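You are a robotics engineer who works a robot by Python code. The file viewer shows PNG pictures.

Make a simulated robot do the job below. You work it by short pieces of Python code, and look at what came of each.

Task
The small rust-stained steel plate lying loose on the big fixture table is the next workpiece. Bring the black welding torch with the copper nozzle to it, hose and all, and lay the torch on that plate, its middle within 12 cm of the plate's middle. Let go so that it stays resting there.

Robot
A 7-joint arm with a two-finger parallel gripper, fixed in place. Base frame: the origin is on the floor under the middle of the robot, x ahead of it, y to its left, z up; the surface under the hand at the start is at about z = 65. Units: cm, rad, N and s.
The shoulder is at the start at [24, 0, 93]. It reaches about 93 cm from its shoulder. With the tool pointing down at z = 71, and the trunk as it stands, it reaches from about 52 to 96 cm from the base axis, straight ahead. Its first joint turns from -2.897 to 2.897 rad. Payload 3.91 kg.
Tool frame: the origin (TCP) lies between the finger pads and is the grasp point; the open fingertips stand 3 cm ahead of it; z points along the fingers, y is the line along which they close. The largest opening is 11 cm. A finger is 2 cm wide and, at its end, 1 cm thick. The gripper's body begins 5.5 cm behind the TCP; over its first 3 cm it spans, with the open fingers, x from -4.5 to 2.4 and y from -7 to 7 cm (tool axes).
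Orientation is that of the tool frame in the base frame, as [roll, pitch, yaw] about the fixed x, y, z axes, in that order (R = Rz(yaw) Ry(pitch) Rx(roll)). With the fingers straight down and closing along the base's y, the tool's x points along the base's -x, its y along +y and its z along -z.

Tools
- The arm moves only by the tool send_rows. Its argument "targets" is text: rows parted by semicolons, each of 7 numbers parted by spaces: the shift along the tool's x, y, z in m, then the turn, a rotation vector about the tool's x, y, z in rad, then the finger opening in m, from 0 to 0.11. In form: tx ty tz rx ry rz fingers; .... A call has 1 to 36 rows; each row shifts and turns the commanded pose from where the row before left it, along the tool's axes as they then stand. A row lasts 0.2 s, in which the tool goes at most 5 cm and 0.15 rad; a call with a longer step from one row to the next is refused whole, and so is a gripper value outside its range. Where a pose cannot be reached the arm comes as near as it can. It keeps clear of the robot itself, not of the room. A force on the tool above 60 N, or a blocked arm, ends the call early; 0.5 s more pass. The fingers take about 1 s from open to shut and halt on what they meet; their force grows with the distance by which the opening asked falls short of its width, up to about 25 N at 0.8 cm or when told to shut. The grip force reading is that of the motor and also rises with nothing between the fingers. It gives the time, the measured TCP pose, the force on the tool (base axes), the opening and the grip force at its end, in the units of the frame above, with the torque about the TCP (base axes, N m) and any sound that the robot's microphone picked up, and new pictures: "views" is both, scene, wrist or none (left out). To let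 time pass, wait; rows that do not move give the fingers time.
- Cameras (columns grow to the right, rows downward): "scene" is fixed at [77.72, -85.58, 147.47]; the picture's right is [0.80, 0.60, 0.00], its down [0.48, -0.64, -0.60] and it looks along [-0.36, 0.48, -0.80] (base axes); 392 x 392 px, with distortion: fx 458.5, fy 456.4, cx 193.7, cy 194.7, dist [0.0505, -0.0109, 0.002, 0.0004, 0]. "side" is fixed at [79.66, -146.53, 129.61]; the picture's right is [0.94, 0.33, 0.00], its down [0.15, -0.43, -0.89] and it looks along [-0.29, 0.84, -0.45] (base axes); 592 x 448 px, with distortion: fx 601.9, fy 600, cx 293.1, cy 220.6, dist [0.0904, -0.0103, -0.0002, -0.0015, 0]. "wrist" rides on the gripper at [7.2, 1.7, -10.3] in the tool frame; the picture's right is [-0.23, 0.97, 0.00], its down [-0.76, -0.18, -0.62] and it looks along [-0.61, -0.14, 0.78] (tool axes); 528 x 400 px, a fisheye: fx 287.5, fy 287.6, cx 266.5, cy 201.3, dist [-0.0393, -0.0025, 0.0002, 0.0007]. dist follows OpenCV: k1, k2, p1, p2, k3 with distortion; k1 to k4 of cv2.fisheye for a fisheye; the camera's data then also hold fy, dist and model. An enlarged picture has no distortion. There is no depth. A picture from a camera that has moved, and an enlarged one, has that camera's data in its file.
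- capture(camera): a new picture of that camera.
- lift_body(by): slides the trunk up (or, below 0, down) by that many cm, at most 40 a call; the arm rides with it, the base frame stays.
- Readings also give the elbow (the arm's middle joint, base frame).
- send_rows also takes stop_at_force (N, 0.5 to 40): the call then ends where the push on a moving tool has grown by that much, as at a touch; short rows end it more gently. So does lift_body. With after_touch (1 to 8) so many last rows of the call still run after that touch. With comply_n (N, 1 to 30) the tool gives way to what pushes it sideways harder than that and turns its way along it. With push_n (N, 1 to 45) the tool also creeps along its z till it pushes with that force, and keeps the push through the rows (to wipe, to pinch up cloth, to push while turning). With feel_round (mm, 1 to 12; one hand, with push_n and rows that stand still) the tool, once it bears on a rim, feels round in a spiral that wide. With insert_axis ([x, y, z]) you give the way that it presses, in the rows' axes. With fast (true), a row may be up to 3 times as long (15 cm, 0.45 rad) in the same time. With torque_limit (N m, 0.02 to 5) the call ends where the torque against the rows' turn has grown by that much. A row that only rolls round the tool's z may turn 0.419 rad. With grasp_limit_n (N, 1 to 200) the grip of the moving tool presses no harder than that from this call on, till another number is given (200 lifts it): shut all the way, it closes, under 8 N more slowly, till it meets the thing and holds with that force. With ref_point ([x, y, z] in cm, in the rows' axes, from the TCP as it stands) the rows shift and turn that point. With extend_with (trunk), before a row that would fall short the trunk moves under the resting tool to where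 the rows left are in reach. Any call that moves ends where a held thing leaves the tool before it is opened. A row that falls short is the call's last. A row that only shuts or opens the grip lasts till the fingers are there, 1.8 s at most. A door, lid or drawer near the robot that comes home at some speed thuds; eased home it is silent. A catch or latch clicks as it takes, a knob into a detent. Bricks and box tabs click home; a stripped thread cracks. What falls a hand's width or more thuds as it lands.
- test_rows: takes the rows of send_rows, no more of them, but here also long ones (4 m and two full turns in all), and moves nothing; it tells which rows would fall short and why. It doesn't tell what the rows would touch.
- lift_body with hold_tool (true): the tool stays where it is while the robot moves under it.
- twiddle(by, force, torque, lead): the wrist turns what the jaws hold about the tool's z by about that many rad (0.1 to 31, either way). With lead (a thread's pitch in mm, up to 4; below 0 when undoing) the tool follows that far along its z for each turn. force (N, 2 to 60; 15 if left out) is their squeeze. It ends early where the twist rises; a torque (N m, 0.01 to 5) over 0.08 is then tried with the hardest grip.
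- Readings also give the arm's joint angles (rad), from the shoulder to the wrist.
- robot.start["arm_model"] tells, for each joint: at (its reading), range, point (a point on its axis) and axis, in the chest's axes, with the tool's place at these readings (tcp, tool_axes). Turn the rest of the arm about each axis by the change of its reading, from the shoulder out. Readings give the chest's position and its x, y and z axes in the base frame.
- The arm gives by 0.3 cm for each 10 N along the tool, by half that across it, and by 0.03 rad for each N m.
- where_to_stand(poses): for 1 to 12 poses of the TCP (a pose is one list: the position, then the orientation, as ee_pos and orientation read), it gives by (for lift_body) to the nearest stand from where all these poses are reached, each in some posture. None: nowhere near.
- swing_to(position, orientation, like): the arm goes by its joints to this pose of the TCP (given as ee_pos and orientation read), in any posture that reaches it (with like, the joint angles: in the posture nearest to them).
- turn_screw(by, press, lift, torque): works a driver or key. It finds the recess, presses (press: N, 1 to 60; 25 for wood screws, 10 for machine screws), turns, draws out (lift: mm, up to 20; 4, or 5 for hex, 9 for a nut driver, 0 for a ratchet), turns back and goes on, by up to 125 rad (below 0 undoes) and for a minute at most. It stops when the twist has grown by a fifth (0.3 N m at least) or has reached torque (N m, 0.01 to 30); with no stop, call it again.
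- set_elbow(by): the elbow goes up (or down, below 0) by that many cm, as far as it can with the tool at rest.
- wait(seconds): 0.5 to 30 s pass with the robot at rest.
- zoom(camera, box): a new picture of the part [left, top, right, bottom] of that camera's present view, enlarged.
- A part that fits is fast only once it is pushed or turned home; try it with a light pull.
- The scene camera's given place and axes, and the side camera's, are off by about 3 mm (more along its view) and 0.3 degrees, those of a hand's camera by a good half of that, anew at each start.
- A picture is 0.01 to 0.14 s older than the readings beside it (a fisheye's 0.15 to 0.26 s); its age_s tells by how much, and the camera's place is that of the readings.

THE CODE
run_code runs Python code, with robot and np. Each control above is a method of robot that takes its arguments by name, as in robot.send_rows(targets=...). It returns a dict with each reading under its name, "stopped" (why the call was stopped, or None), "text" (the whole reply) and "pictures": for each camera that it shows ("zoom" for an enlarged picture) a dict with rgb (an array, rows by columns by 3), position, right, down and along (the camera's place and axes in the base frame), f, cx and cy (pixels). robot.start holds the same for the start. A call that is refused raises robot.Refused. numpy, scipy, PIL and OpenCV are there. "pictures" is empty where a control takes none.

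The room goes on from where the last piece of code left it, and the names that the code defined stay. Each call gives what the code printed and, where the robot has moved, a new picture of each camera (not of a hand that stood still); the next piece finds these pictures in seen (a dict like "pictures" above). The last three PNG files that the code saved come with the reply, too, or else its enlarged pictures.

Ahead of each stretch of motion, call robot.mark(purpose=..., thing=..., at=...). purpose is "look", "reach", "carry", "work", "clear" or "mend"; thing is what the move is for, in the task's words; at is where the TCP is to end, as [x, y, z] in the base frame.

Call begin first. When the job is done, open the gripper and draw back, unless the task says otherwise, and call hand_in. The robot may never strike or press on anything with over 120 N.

Request:
begin()

```text
The code runs in /workdir/runs/start0.
t: 0.0
ee_pos: [58.16, -32.54, 96.79]
orientation: [-3.141, 0.001, 3.141]
ft_force: [-0.8, 0.2, 0.2]
moment: [0.02, 0.03, -0.07]
finger_gap: 11.0
gripper_force: 0.0
joint angles: [-0.145, 1.883, 1.204, 1.689, 1.201, 1.878, 1.48]
elbow: [57.87, 1.51, 105.13]
trunk travel left (down, up): [-44.5, 23.8]
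chest position: [13.98, -0.04, 93.05]
chest axes: [[1.0, 0.0, 0.0], [0.0, 1.0, 0.0], [0.0, 0.0, 1.0]]
at 0 s; pictures: scene, wrist, side
```

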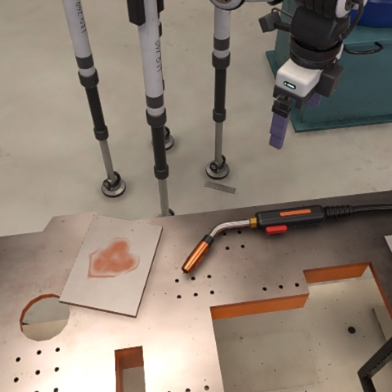

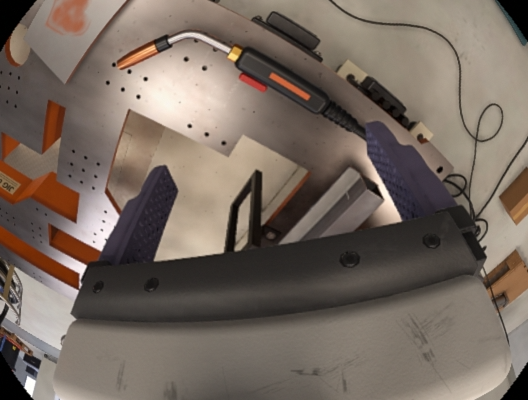

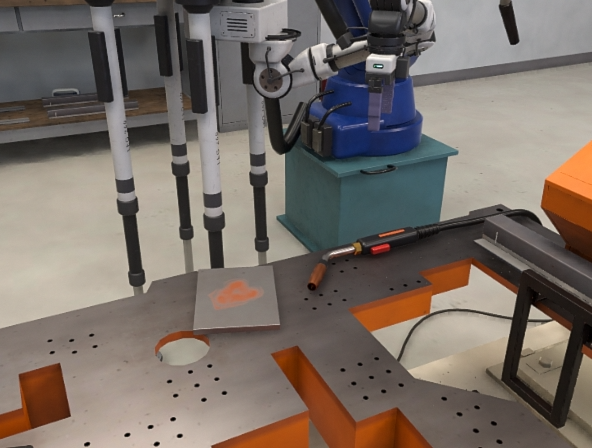

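```python
from PIL import Image
S=robot.start
print(S.keys())
for k,p in S['pictures'].items():
    print(k,{a:b for a,b in p.items() if a!='rgb'})
z1=robot.zoom(camera='scene',box=[40,180,200,340])
z2=robot.zoom(camera='scene',box=[170,140,392,362])
z3=robot.zoom(camera='side',box=[290,160,592,380])
print(z1['pictures']['zoom'].keys(), z1['pictures']['zoom']['rgb'].shape)
print(S['arm_model'])
```

```text
dict_keys(['stopped', 'text', 't', 'ee_pos', 'orientation', 'ft_force', 'moment', 'finger_gap', 'gripper_force', 'joint angles', 'elbow', 'trunk travel left (down, up)', 'chest position', 'chest axes', 'pictures', 'arm_model'])
scene {'position': array([ 77.72, -85.58, 147.47]), 'right': array([0.8021, 0.5971, 0.    ]), 'down': array([ 0.4794, -0.644 , -0.5961]), 'along': array([-0.356 ,  0.4782, -0.8029]), 'f': 458.5, 'cx': 193.7, 'cy': 194.7, 'fy': 456.4, 'dist': array([ 0.0505, -0.0109,  0.002 ,  0.0004,  0.    ]), 'model': 'radial', 'age_s': 0.065}
wrist {'position': array([ 50.96, -30.76, 107.21]), 'right': array([ 2.270e-01,  9.739e-01, -2.000e-04]), 'down': array([ 0.7616, -0.1774,  0.6234]), 'along': array([ 0.6071, -0.1417, -0.782 ]), 'f': 287.5, 'cx': 266.5, 'cy': 201.3, 'fy': 287.6, 'dist': array([-0.0393, -0.0025,  0.0002,  0.0007]), 'model': 'fisheye', 'age_s': 0.169}
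side {'position': array([  79.66, -146.53,  129.61]), 'right': array([0.9449, 0.3274, 0.    ]), 'down': array([ 0.1476, -0.426 , -0.8926]), 'along': array([-0.2922,  0.8434, -0.4509]), 'f': 601.9, 'cx': 293.1, 'cy': 220.6, 'fy': 600.0, 'dist': array([ 0.0904, -0.0103, -0.0002, -0.0015,  0.    ]), 'model': 'radial', 'age_s': 0.053}
dict_keys(['position', 'right', 'down', 'along', 'f', 'cx', 'cy', 'age_s', 'rgb']) (392, 392, 3)
{'at': [-0.14504, 1.88234, 1.20428, 1.69018, 1.20026, 1.87745, 1.48021], 'range': [[-2.86234, 2.86234], [-1.15192, 2.16421], [-2.56563, 2.56563], [0.03491, 2.56563], [-2.86234, 2.86234], [-2.00713, 2.00713], [-3.00197, 3.00197]], 'point': [[10.0, 0.0, 10.0], [10.0, 0.0, 0.0], [20.17, 1.49, 3.31], [44.0, 1.64, 12.24], [46.32, -9.21, 16.94], [44.21, -32.45, 24.34], [44.21, -32.45, 17.34]], 'axis': [[0.0, 0.0, -1.0], [0.1445, -0.9895, 0.0], [0.9419, 0.1376, 0.3065], [0.335, -0.3133, -0.8886], [-0.0862, -0.9493, 0.3023], [0.9959, -0.0904, -0.0001], [-0.0002, -0.0004, -1.0]], 'slides': [False, False, False, False, False, False, False], 'tcp': [44.2, -32.46, 3.84], 'tool_axes': [[-1.0, 0.0, 0.0002], [0.0, 1.0, -0.0004], [-0.0002, -0.0004, -1.0]]}
at 0 s; pictures: 002_zoom.png, 003_zoom.png, 004_zoom.png
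```

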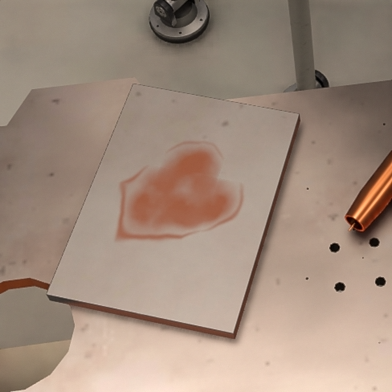

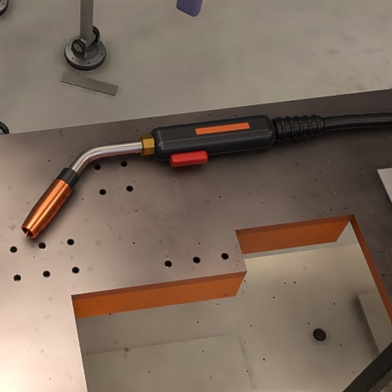

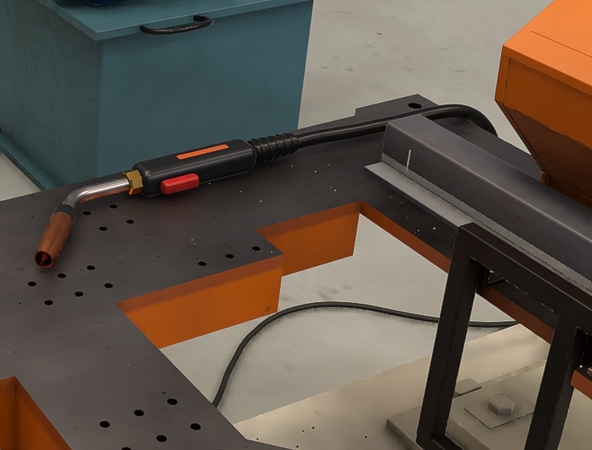

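```python
import cv2
from scipy.spatial.transform import Rotation as Rot
def ray(p,u,v):
    f=p['f']; fy=p.get('fy',f)
    K=np.array([[f,0,p['cx']],[0,fy,p['cy']],[0,0,1.]])
    pt=np.array([[[u,v]]],float)
    if p.get('model')=='fisheye':
        x,y=cv2.fisheye.undistortPoints(pt,K,np.array(p['dist'],float).reshape(4,1))[0,0]
    elif 'dist' in p:
        x,y=cv2.undistortPoints(pt,K,np.array(p['dist'],float))[0,0]
    else:
        x,y=(u-p['cx'])/f,(v-p['cy'])/fy
    d=x*np.array(p['right'])+y*np.array(p['down'])+np.array(p['along'])
    return np.array(p['position'],float),d/np.linalg.norm(d)
def atz(p,u,v,z):
    o,d=ray(p,u,v); return o+d*(z-o[2])/d[2]
def tri(*obs):
    A=np.zeros((3,3));b=np.zeros(3);rs=[]
    for p,u,v in obs:
        o,d=ray(p,u,v);M=np.eye(3)-np.outer(d,d);A+=M;b+=M@o;rs.append((o,M))
    X=np.linalg.solve(A,b)
    return X.round(2),[round(float(np.linalg.norm(M@(X-o))),2) for o,M in rs]
def proj(p,X):
    X=np.atleast_2d(np.array(X,float))-np.array(p['position'])
    C=X@np.array([p['right'],p['down'],p['along']]).T
    f=p['f']; fy=p.get('fy',f)
    K=np.array([[f,0,p['cx']],[0,fy,p['cy']],[0,0,1.]])
    if p.get('model')=='fisheye':
        return cv2.fisheye.projectPoints(C.reshape(-1,1,3),np.zeros(3),np.zeros(3),K,np.array(p['dist'],float))[0].reshape(-1,2)
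    return cv2.projectPoints(C,np.zeros(3),np.zeros(3),K,np.array(p.get('dist',np.zeros(5)),float))[0].reshape(-1,2)
def Z(cam,box,name,scale=2):
    p=robot.zoom(camera=cam,box=box)['pictures']['zoom']
    p=dict(p)
    im=Image.fromarray(p['rgb']); im=im.resize((im.width*scale,im.height*scale),Image.BICUBIC); im.save(name)
    p['rgb']=np.array(im); p['f']*=scale; p['cx']=(p['cx']+.5)*scale-.5; p['cy']=(p['cy']+.5)*scale-.5
    if 'fy' in p: p['fy']*=scale
    return p
a=Z('wrist',[100,0,400,220],'a.png')
b=Z('wrist',[320,60,528,260],'b.png')
c=Z('side',[150,220,370,385],'c.png')
```

```text
at 0 s; pictures: a.png, b.png, c.png
```

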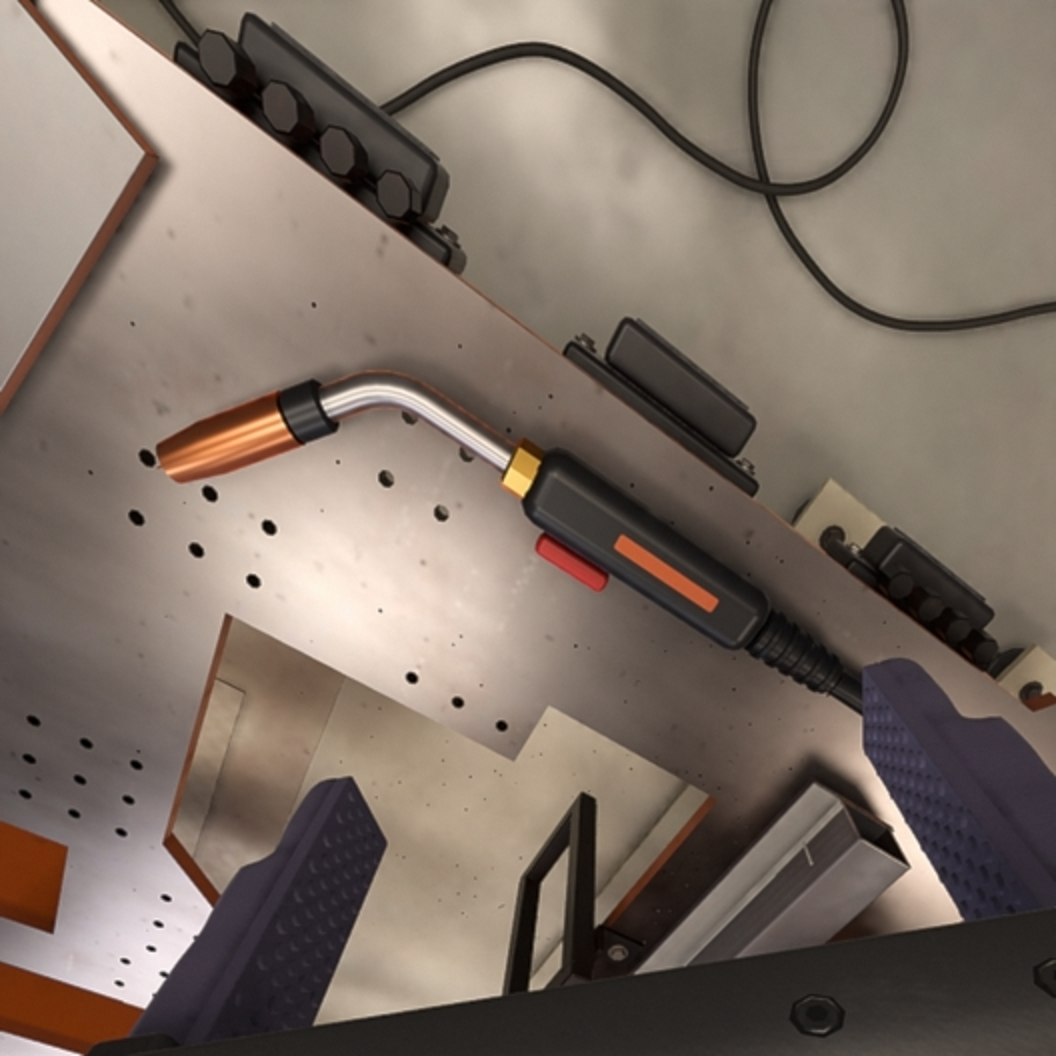

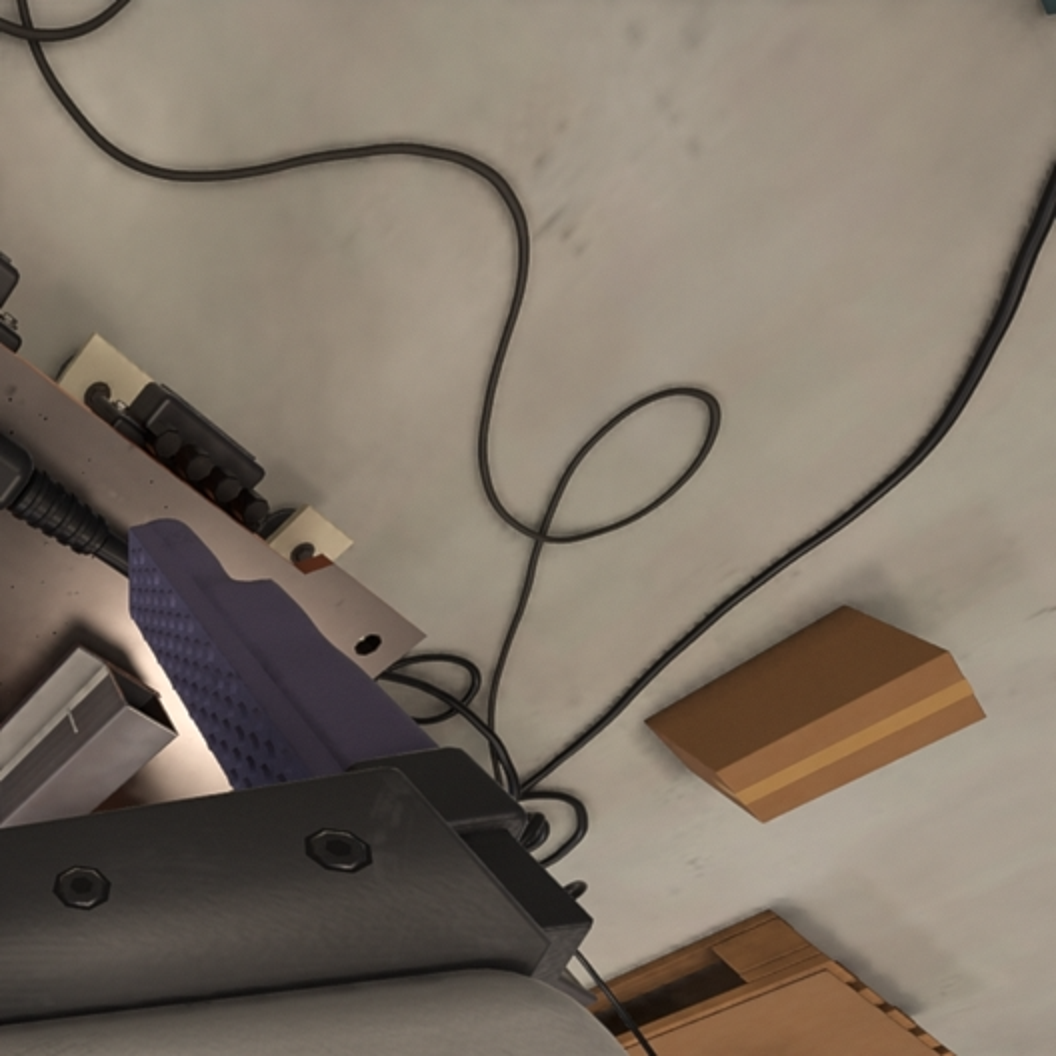

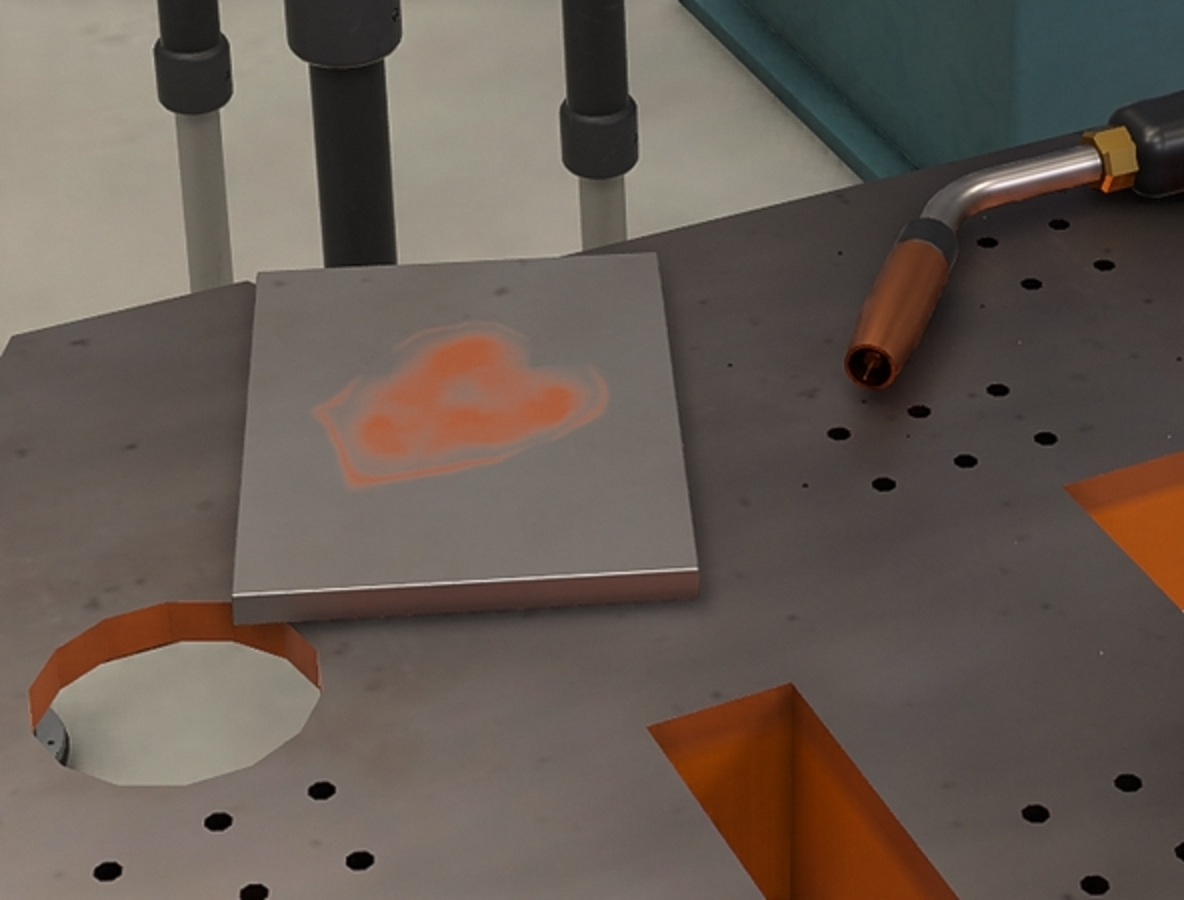

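```python
d=Z('scene',[235,160,365,290],'d.png',3)
e=Z('side',[340,200,460,290],'e.png',2)
f=Z('scene',[40,180,200,340],'f.png',3)
```

```text
at 0 s; pictures: d.png, e.png, f.png
```

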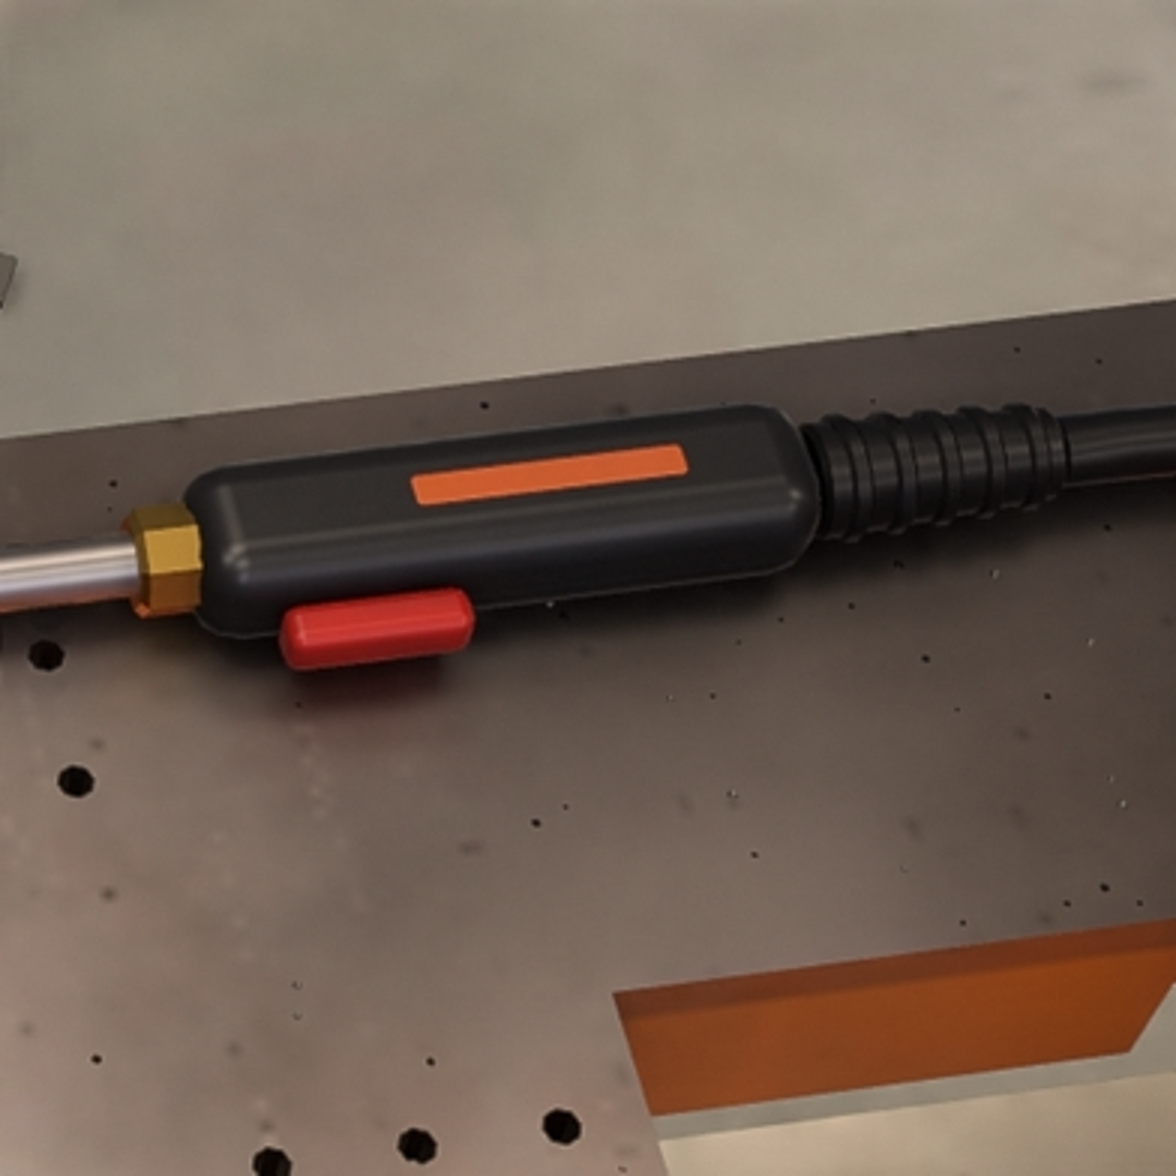

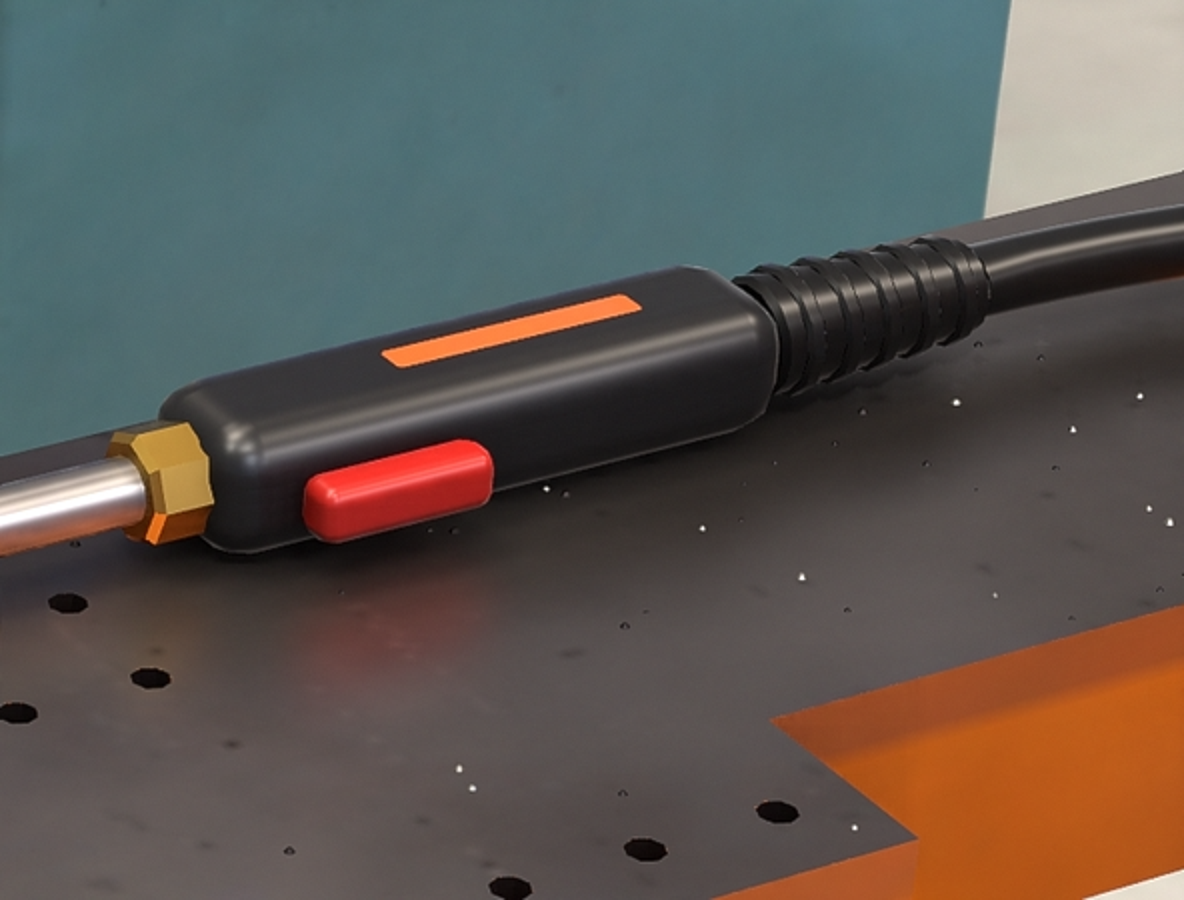

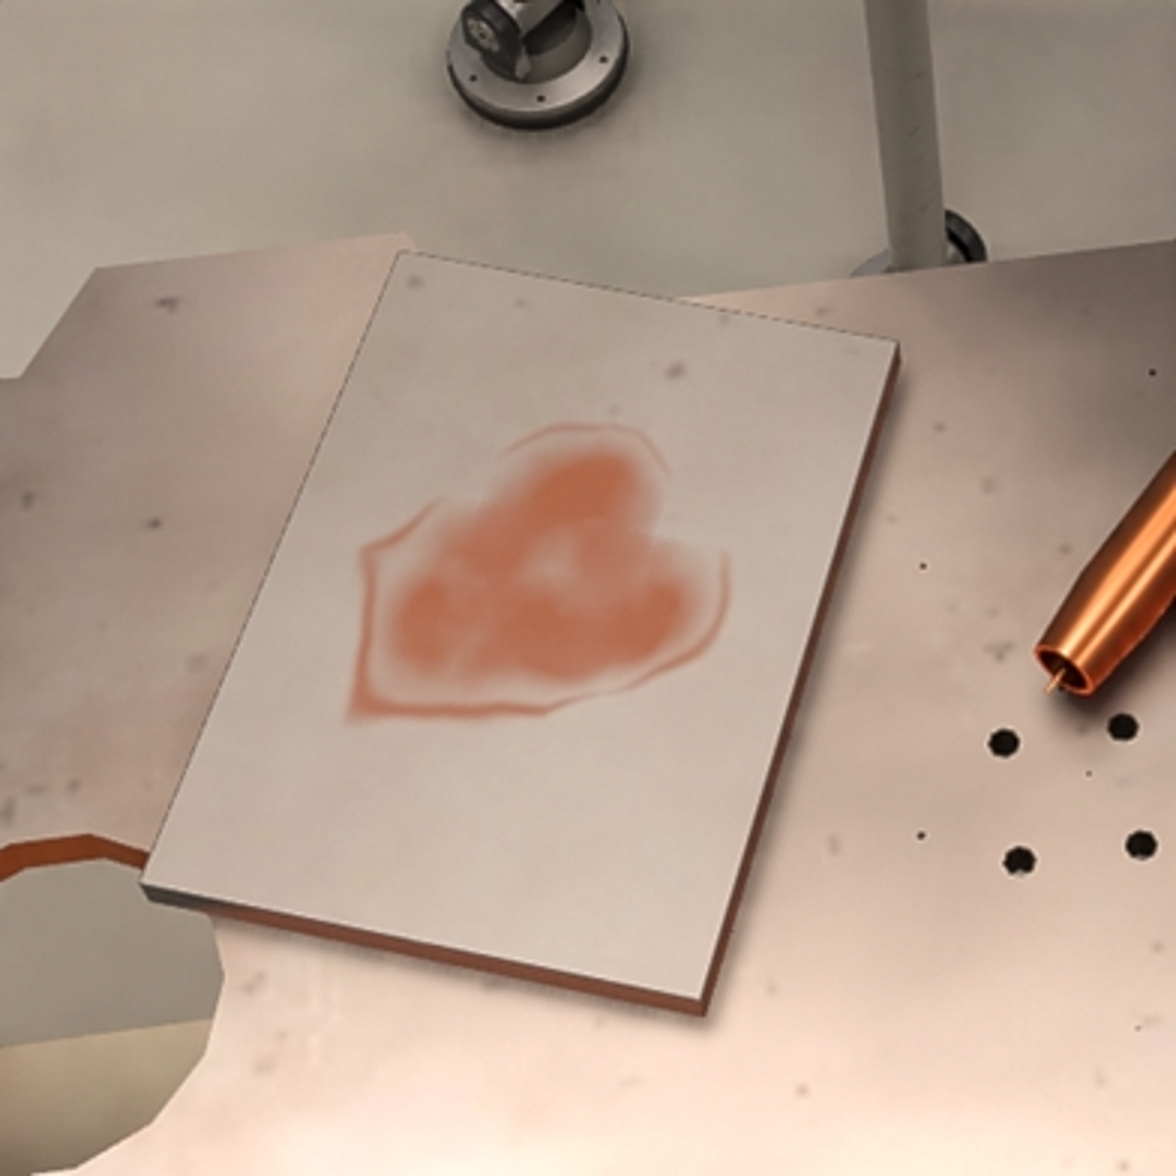

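```python
print('stripe front',tri((d,416,491),(e,391,359),(a,619,542)))
print('stripe rear',tri((d,684,458),(e,632,301),(a,714,605)))
print('trig front',tri((d,287,640),(e,315,508),(a,540,542)))
print('trig rear',tri((d,472,617),(e,487,468),(a,604,584)))
print('nut',tri((d,165,560),(e,162,483),(a,523,469)))
print('relief end',tri((d,1066,450),(e,980,278),(a,835,680)))
print('table corner',tri((d,613,992),(e,771,720),(a,549,705)))
print('hole',tri((d,561,1127),(e,777,812),(a,502,725)))
print('hole',tri((d,76,781),(e,151,678),(a,441,513)))
print('hole',tri((f,1003,743),(c,839,433),(a,147,457)))
print('hole',tri((f,1019,860),(c,884,484),(a,136,517)))
print('tip',tri((f,1063,670),(c,870,366),(a,166,464)))
P=[tri((f,399,251),(c,258,272)),tri((f,897,342),(c,657,253)),tri((f,703,1000),(c,698,568)),tri((f,140,882),(c,233,596))]
for p in P: print('plate',p)
print('plate',tri((f,897,342),(c,657,253),(a,146,151)))
P=np.array([p[0] for p in P]);print(P.mean(0),[np.linalg.norm(P[i]-P[i-1]) for i in range(4)])
print('bend',atz(a,380,385,66.8),'collar',atz(a,305,412,66.8))
print('handle edges',atz(a,560,450,67.5),atz(a,765,595,67.5),atz(a,738,648,67.5),atz(a,528,515,67.5))
sd=S['pictures']['side'];sc=S['pictures']['scene']
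for uv in [(440,226),(470,220),(490,216),(510,212),(525,213),(538,220)]: print('hose',atz(sd,*uv,66))
for uv in [(475,241),(500,204),(512,209),(470,211),(273,264),(152,281),(0,330)]: print('edge',uv,atz(sd,*uv,65))
print('tube',tri((z3['pictures']['zoom'],364,167),(a,812,782)))
```

```text
stripe front (array([ 59.97, -32.07,  68.25]), [0.35, 0.31, 0.16])
stripe rear (array([ 64.42, -27.6 ,  68.22]), [0.43, 0.3, 0.2])
trig front (array([ 59.34, -36.33,  66.69]), [0.33, 0.32, 0.16])
trig rear (array([ 62.39, -33.36,  66.69]), [0.44, 0.29, 0.21])
nut (array([ 55.89, -36.15,  66.6 ]), [0.39, 0.28, 0.18])
relief end (array([ 71.3 , -20.76,  66.55]), [0.43, 0.22, 0.24])
table corner (array([ 69.47, -38.82,  64.92]), [0.36, 0.28, 0.16])
hole (array([ 70.14, -42.31,  64.91]), [0.32, 0.28, 0.14])
hole (array([ 57.06, -41.45,  64.98]), [0.36, 0.3, 0.17])
hole (array([ 50.97, -55.63,  65.  ]), [0.27, 0.25, 0.14])
hole (array([ 53.37, -58.03,  65.  ]), [0.28, 0.26, 0.15])
tip (array([ 51.5 , -53.75,  66.81]), [0.35, 0.29, 0.18])
plate (array([ 27.2 , -53.68,  65.5 ]), [0.09, 0.09])
plate (array([ 40.89, -47.39,  65.46]), [0.09, 0.09])
plate (array([ 49.37, -65.72,  65.61]), [0.16, 0.16])
plate (array([ 35.68, -71.99,  65.6 ]), [0.09, 0.09])
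plate (array([ 41.26, -48.04,  66.13]), [0.31, 0.25, 0.16])
[ 38.285  -59.695   65.5425] [np.float64(20.178614917778667), np.float64(15.06591517299895), np.float64(20.197074045514608), np.float64(15.057526357273957)]
bend [ 50.9443463 -41.9255351  66.8      ] collar [ 51.11727342 -45.96448936  66.8       ]
handle edges [ 55.42004388 -34.1737975   67.5       ] [ 64.74963678 -24.8975655   67.5       ] [ 67.42590714 -26.7019345   67.5       ] [ 57.8613077  -36.58313244  67.5       ]
hose [ 71.17269842 -19.12508947  66.        ]
hose [ 77.34471771 -13.74404056  66.        ]
hose [ 81.57163187 -10.05468583  66.        ]
hose [85.88961439 -6.28262791 66.        ]
hose [89.20282381 -5.71850792 66.        ]
hose [92.00805805 -8.67035244 66.        ]
edge (475, 241) [ 79.17866387 -21.9845663   65.        ]
edge (500, 204) [ 8.35534318e+01 -8.32031838e-02  6.50000000e+01]
edge (512, 209) [86.39606886 -2.1580559  65.        ]
edge (470, 211) [76.91030211 -6.61098214 65.        ]
edge (273, 264) [ 40.41757883 -46.03671465  65.        ]
edge (152, 281) [ 20.16370723 -59.86936958  65.        ]
edge (0, 330) [  3.92360595 -81.70222103  65.        ]
tube (array([ 78.95, -22.54,  65.4 ]), [0.12, 0.12])
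at 0 s; pictures: none, as the robot has not moved
```

```python
def Rof(r): return Rot.from_euler('xyz',r['orientation'])
def rows(p0,R0,way):
    out=[];p=np.array(p0,float);R=R0
    for q,Q,g in way:
        t=R.inv().apply(np.array(q,float)-p)/100; w=(R.inv()*Q).as_rotvec()
        out.append(' '.join('%.5f'%x for x in [*t,*w,g])); p=np.array(q,float);R=Q
    return '; '.join(out)
def ease(u): return 0.5-0.5*np.cos(np.pi*np.clip(u,0,1))
def slerp(A,B,u): return A*Rot.from_rotvec((A.inv()*B).as_rotvec()*u)
PC=np.mean([atz(f,*uv,66.2) for uv in [(399,251),(897,342),(703,1000),(140,882)]],0)
PC2=np.mean([atz(c,*uv,66.2) for uv in [(258,272),(657,253),(698,568),(233,596)]],0)
print(PC,PC2, tri((f,705,1017),(c,698,597)))
Rg=Rot.from_euler('xyz',[np.pi,0,np.radians(225)])
G=np.array([62.4,-29.65,68.5])
p0=np.array(S['ee_pos']);R0=Rof(S)
pre=np.array([G[0],G[1],75.0])
N=11
way=[]
for i in range(1,N+1):
    u=i/N
    q=p0+(pre-p0)*np.array([ease(u*1.1),ease(u*1.1),ease(u)])
    way.append((q,slerp(R0,Rg,ease(u*1.1)),0.11-0.04*ease(u)))
T=rows(p0,R0,way+[(G,Rg,.07),(G+[0,0,5],Rg,.07),([51,-44,73.5],Rg,.07),([40,-57.8,73.5],Rg,.07),([40,-57.8,69.5],Rg,.07),([40,-57.8,85],Rg,.07)])
print(robot.test_rows(targets=T)['text'])
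```

```text
[ 38.71812787 -59.90796205  66.2       ] [ 38.59131377 -60.55834877  66.2       ] (array([ 49.34, -65.75,  64.48]), [0.13, 0.13])
every row is in reach
at 0 s; pictures: scene, wrist, side
```

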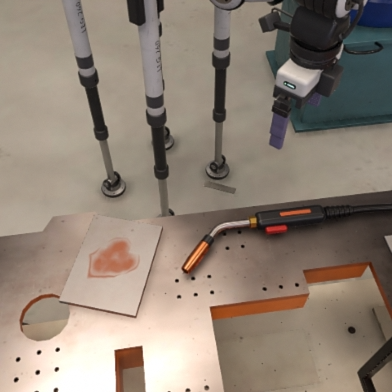

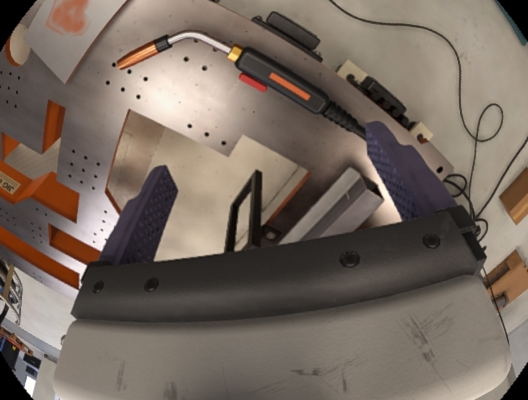

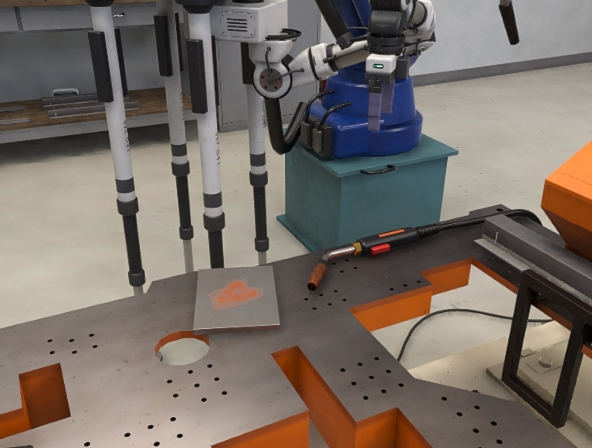

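```python
robot.mark(purpose='reach',thing='black welding torch',at=G.tolist())
r=robot.send_rows(targets=rows(p0,R0,way))
print(r['text'])
cp,cR=way[-1][0],way[-1][1]
g=Z('wrist',[110,20,430,300],'g.png')
h=Z('side',[320,150,480,290],'h.png')
```

```text
t: 2.6
ee_pos: [62.49, -29.52, 74.97]
orientation: [-3.139, 0.0, -2.357]
ft_force: [0.5, 0.2, 0.5]
moment: [0.03, 0.0, -0.01]
finger_gap: 6.98
gripper_force: 0.0
joint angles: [-0.279, 1.663, 1.576, 1.868, 1.485, 1.539, 0.77]
elbow: [59.58, 6.52, 96.23]
joints allow a turn about the tool's z of: [2.094, -3.84]
trunk travel left (down, up): [-44.5, 23.8]
chest position: [13.98, -0.04, 93.05]
chest axes: [[1.0, 0.0, -0.0001], [0.0, 1.0, 0.0], [0.0001, 0.0, 1.0]]
at 3 s; pictures: scene, wrist, side, g.png, h.png
```

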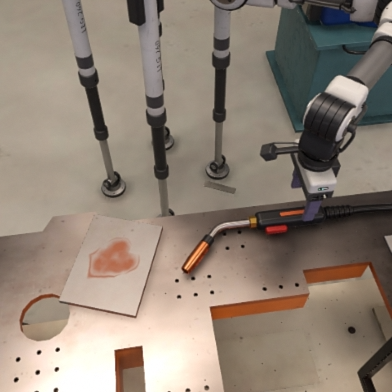

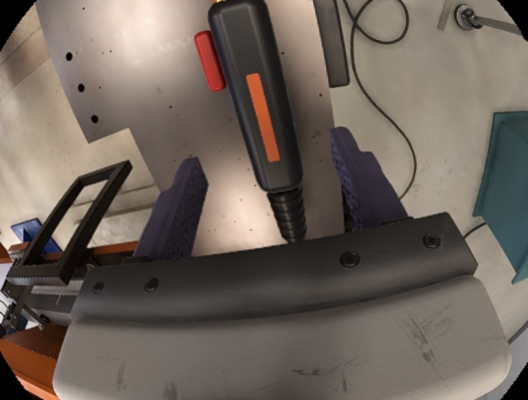

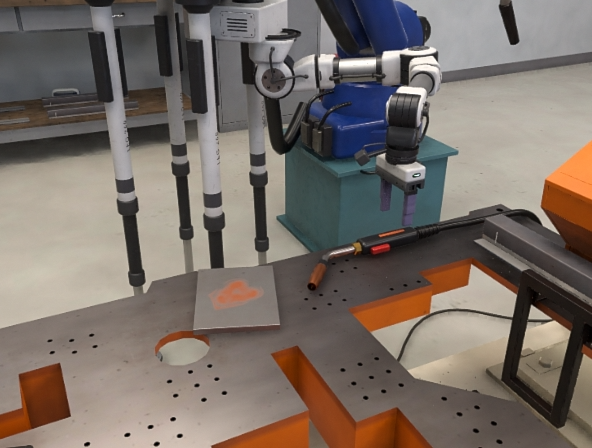

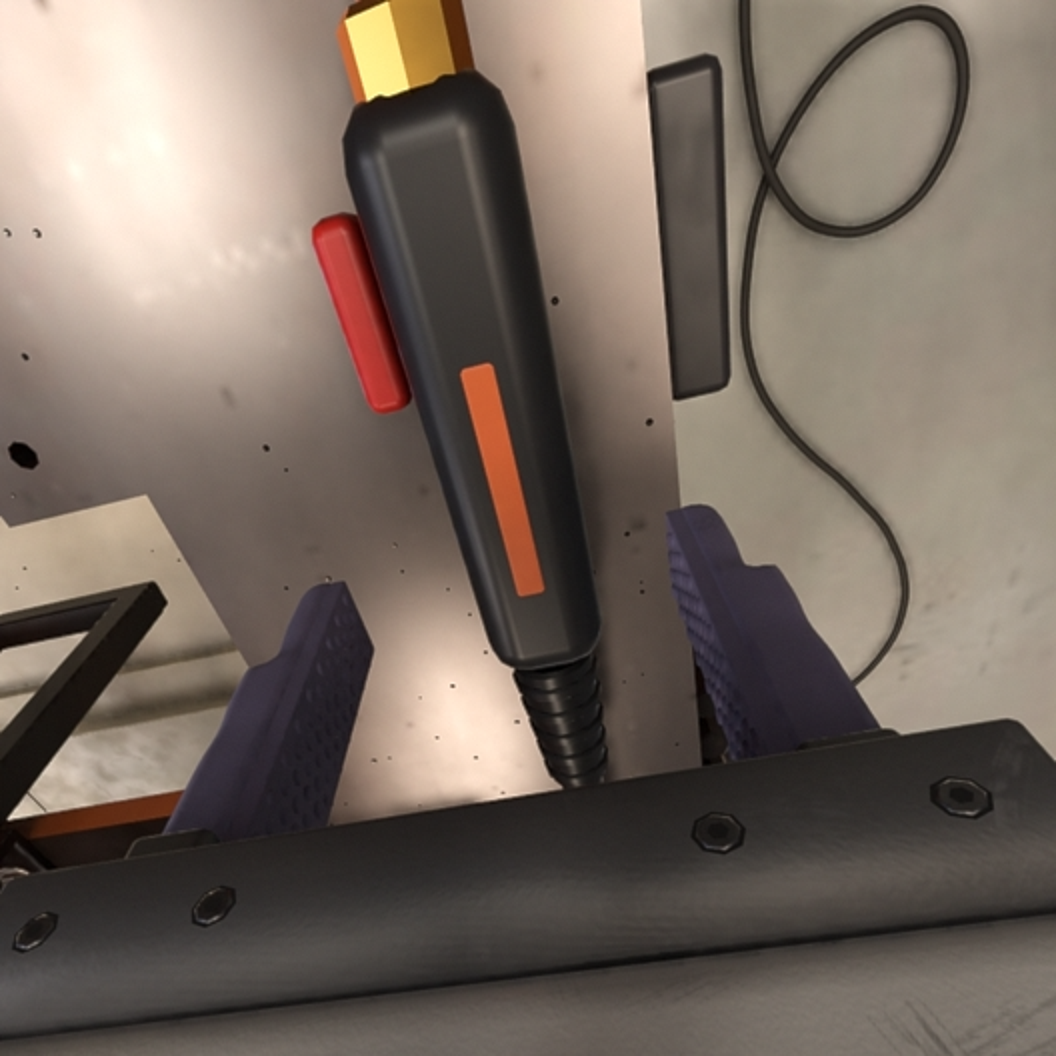

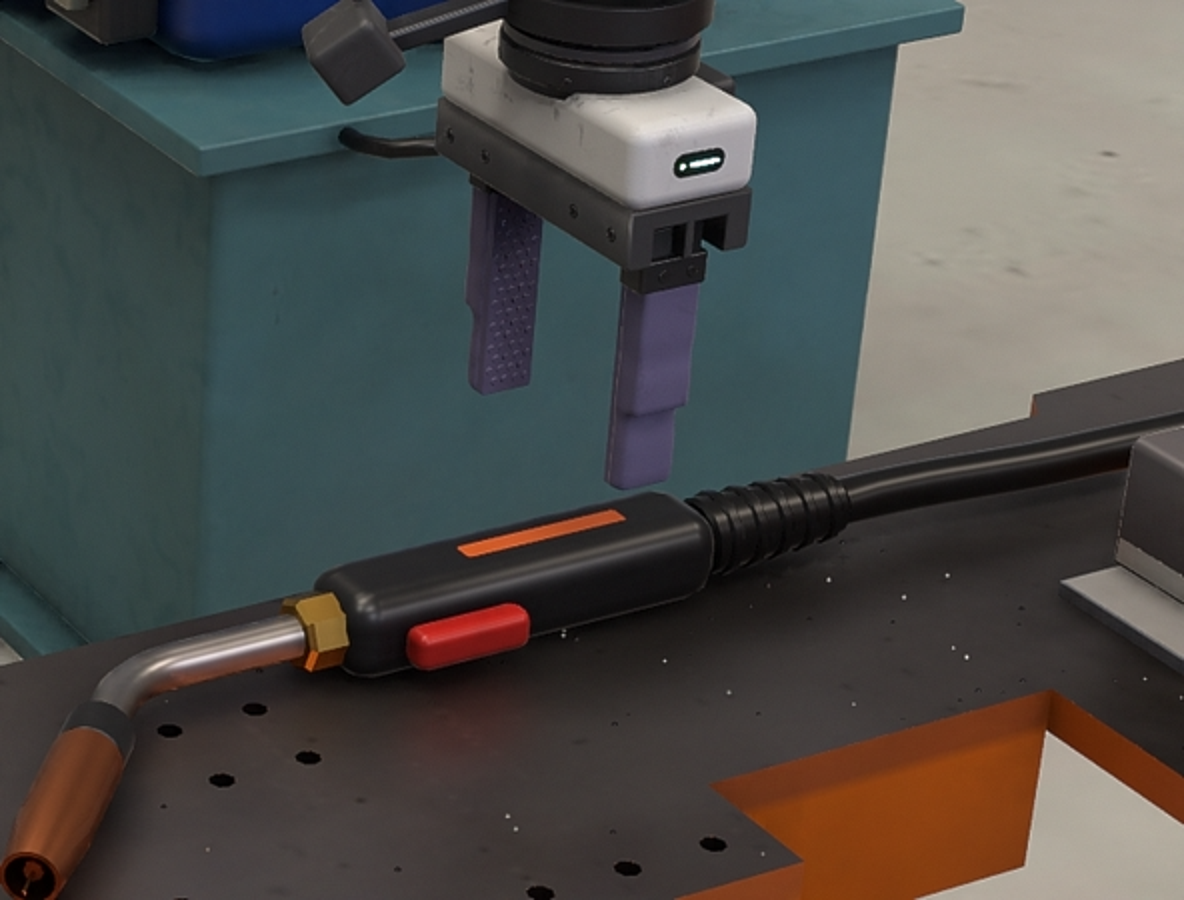

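```python
ax=np.array([1,1,0])/2**.5; tv=np.array([1,-1,0])/2**.5
for n,o in [('stripe front',[(g,476,366),(a,619,542)]),('stripe rear',[(g,531,595),(a,714,605)]),('trig rear',[(g,391,411),(a,604,584)]),('corner',[(g,147,494),(a,549,705)]),('hole',[(g,23,455),(a,502,725)])]:
    X,er=tri(*o); print(n,X,er,((X-G)@ax).round(2),((X-G)@tv).round(2))
for n,uv,z in [('sf',(476,366),68.25),('sr',(531,595),68.25),('tr',(391,411),66.9)]:
    X=atz(g,*uv,z);print(n,X,((X-G)@ax).round(2),((X-G)@tv).round(2))
```

```text
stripe front [ 59.64 -32.17  69.65] [0.07, 0.07] -3.73 -0.17
stripe rear [ 64.18 -27.82  68.73] [0.05, 0.05] 2.55 -0.04
trig rear [ 61.62 -33.36  69.12] [0.08, 0.08] -3.17 2.07
corner [ 70.08 -39.12  63.66] [0.11, 0.11] -1.27 12.13
hole [ 70.7  -42.68  63.85] [0.07, 0.07] -3.34 15.08
sf [ 59.87958175 -32.06138019  68.25      ] -3.49 -0.08
sr [ 64.36851563 -27.63583824  68.25      ] 2.82 -0.03
tr [ 62.30352776 -33.29770703  66.9       ] -2.65 2.51
at 3 s; pictures: none, as the robot has not moved
```

```python
way=[(cp+(G-cp)*ease(i/5),Rg,0.07) for i in range(1,6)]+[(G,Rg,0.0)]
r=robot.send_rows(targets=rows(cp,cR,way))
print(r['text'])
cp=G.copy()
g=Z('wrist',[110,0,430,280],'g.png',1)
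h=Z('side',[300,170,460,300],'h.png')
```

```text
t: 5.1
ee_pos: [62.38, -29.59, 68.53]
orientation: [-3.141, 0.002, -2.357]
ft_force: [-0.4, 0.2, 0.6]
moment: [0.0, -0.02, 0.0]
finger_gap: 3.78
gripper_force: 25.0
joint angles: [-0.272, 1.587, 1.686, 1.862, 1.59, 1.456, 0.764]
elbow: [59.47, 6.05, 92.94]
joints allow a turn about the tool's z of: [2.094, -3.665]
trunk travel left (down, up): [-44.5, 23.8]
chest position: [13.98, -0.04, 93.05]
chest axes: [[1.0, 0.0, 0.0], [0.0, 1.0, 0.0], [0.0, 0.0, 1.0]]
at 5 s; pictures: scene, wrist, side, g.png, h.png
```

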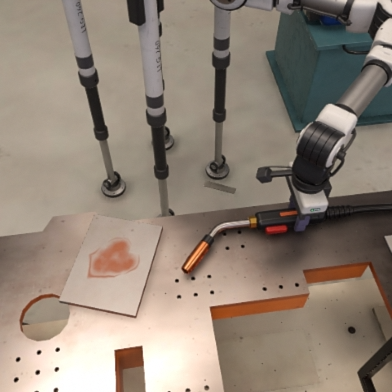

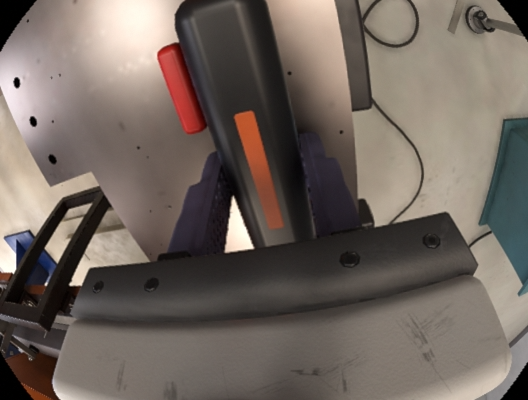

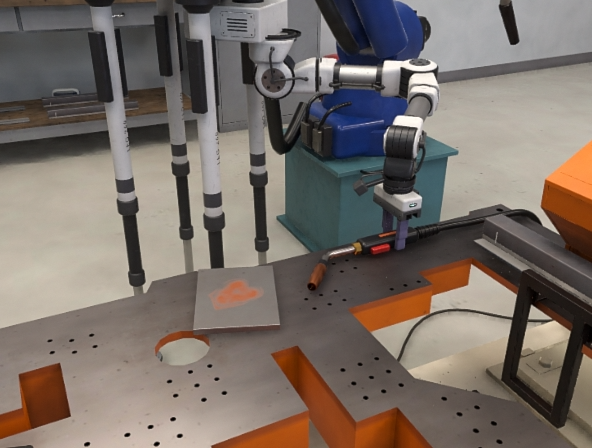

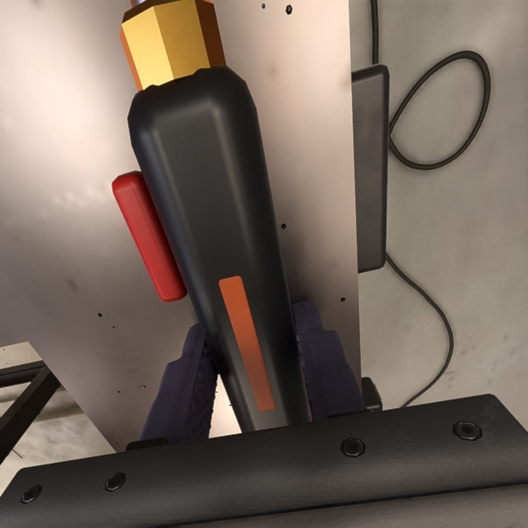

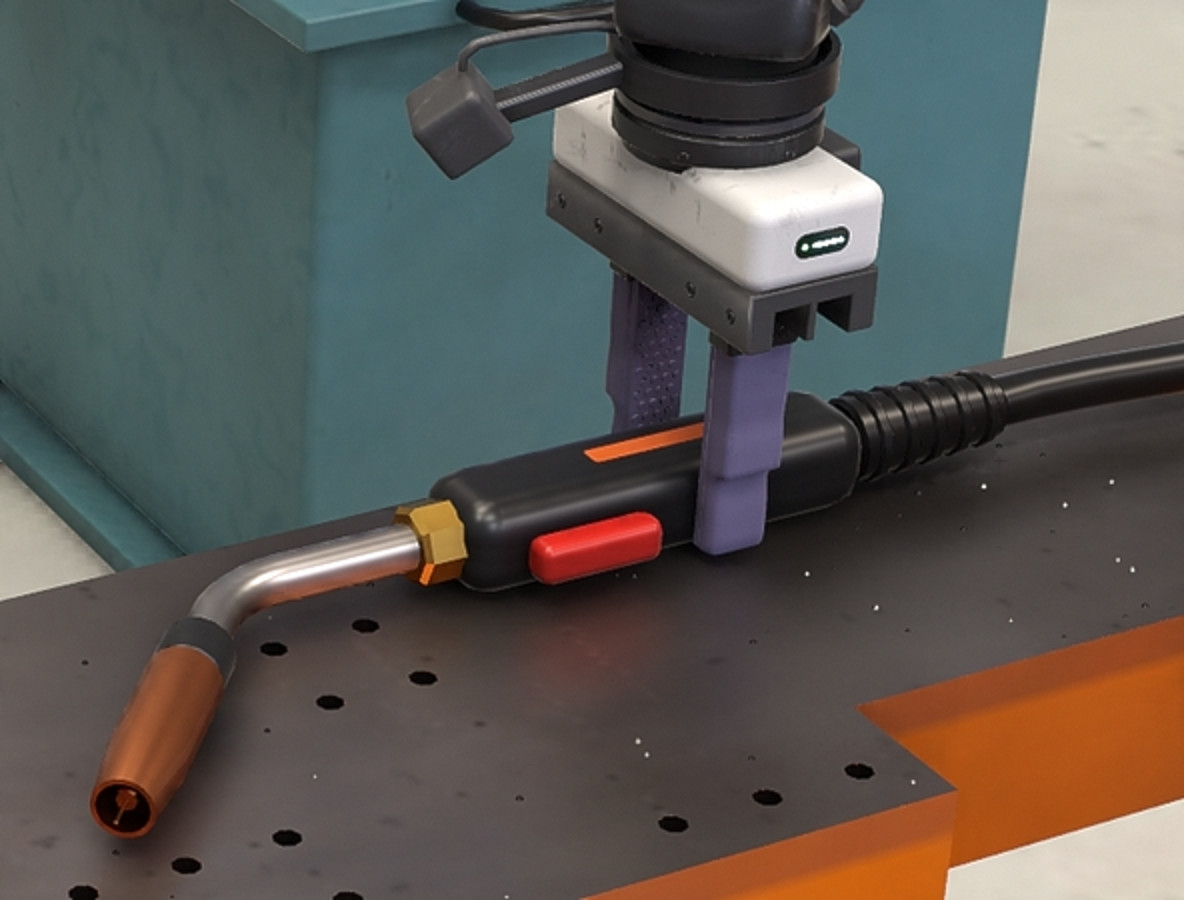

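```python
PCm=(PC+PC2)/2
th=np.radians(48.5); ax2=np.array([np.cos(th),np.sin(th),0]); tv2=np.array([np.sin(th),-np.cos(th),0])
D=PCm+2.4*ax2-0.8*tv2; D[2]=69.7
Rd=Rot.from_euler('xyz',[np.pi,0,np.pi+th])
print(D)
robot.mark(purpose='carry',thing='black welding torch',at=D.round(2).tolist())
dirv=(D-G)*[1,1,0]; L=np.linalg.norm(dirv); dirv/=L
way=[]
for i in range(1,7):
    u=i/6
    way.append((G+dirv*4*u**2+np.array([0,0,5*ease(u)]),Rg,0.0))
r=robot.send_rows(targets=rows(cp,cR,way))
print(r['text'])
cp,cR=way[-1][0],way[-1][1]
h=Z('side',[280,150,580,320],'h.png')
```

```text
[ 39.64584436 -57.90556564  69.7       ]
t: 6.8
ee_pos: [60.03, -32.66, 73.22]
orientation: [3.14, 0.001, -2.356]
ft_force: [3.5, 2.4, -7.3]
moment: [0.0, 0.06, 0.02]
finger_gap: 3.78
gripper_force: 24.8
joint angles: [-0.194, 1.635, 1.597, 1.862, 1.517, 1.529, 0.689]
elbow: [59.76, 3.29, 95.15]
joints allow a turn about the tool's z of: [2.269, -3.84]
trunk travel left (down, up): [-44.5, 23.8]
chest position: [14.02, -0.04, 93.07]
chest axes: [[1.0, 0.0, -0.0006], [0.0, 1.0, 0.0], [0.0006, 0.0, 1.0]]
at 7 s; pictures: scene, wrist, side, h.png
```

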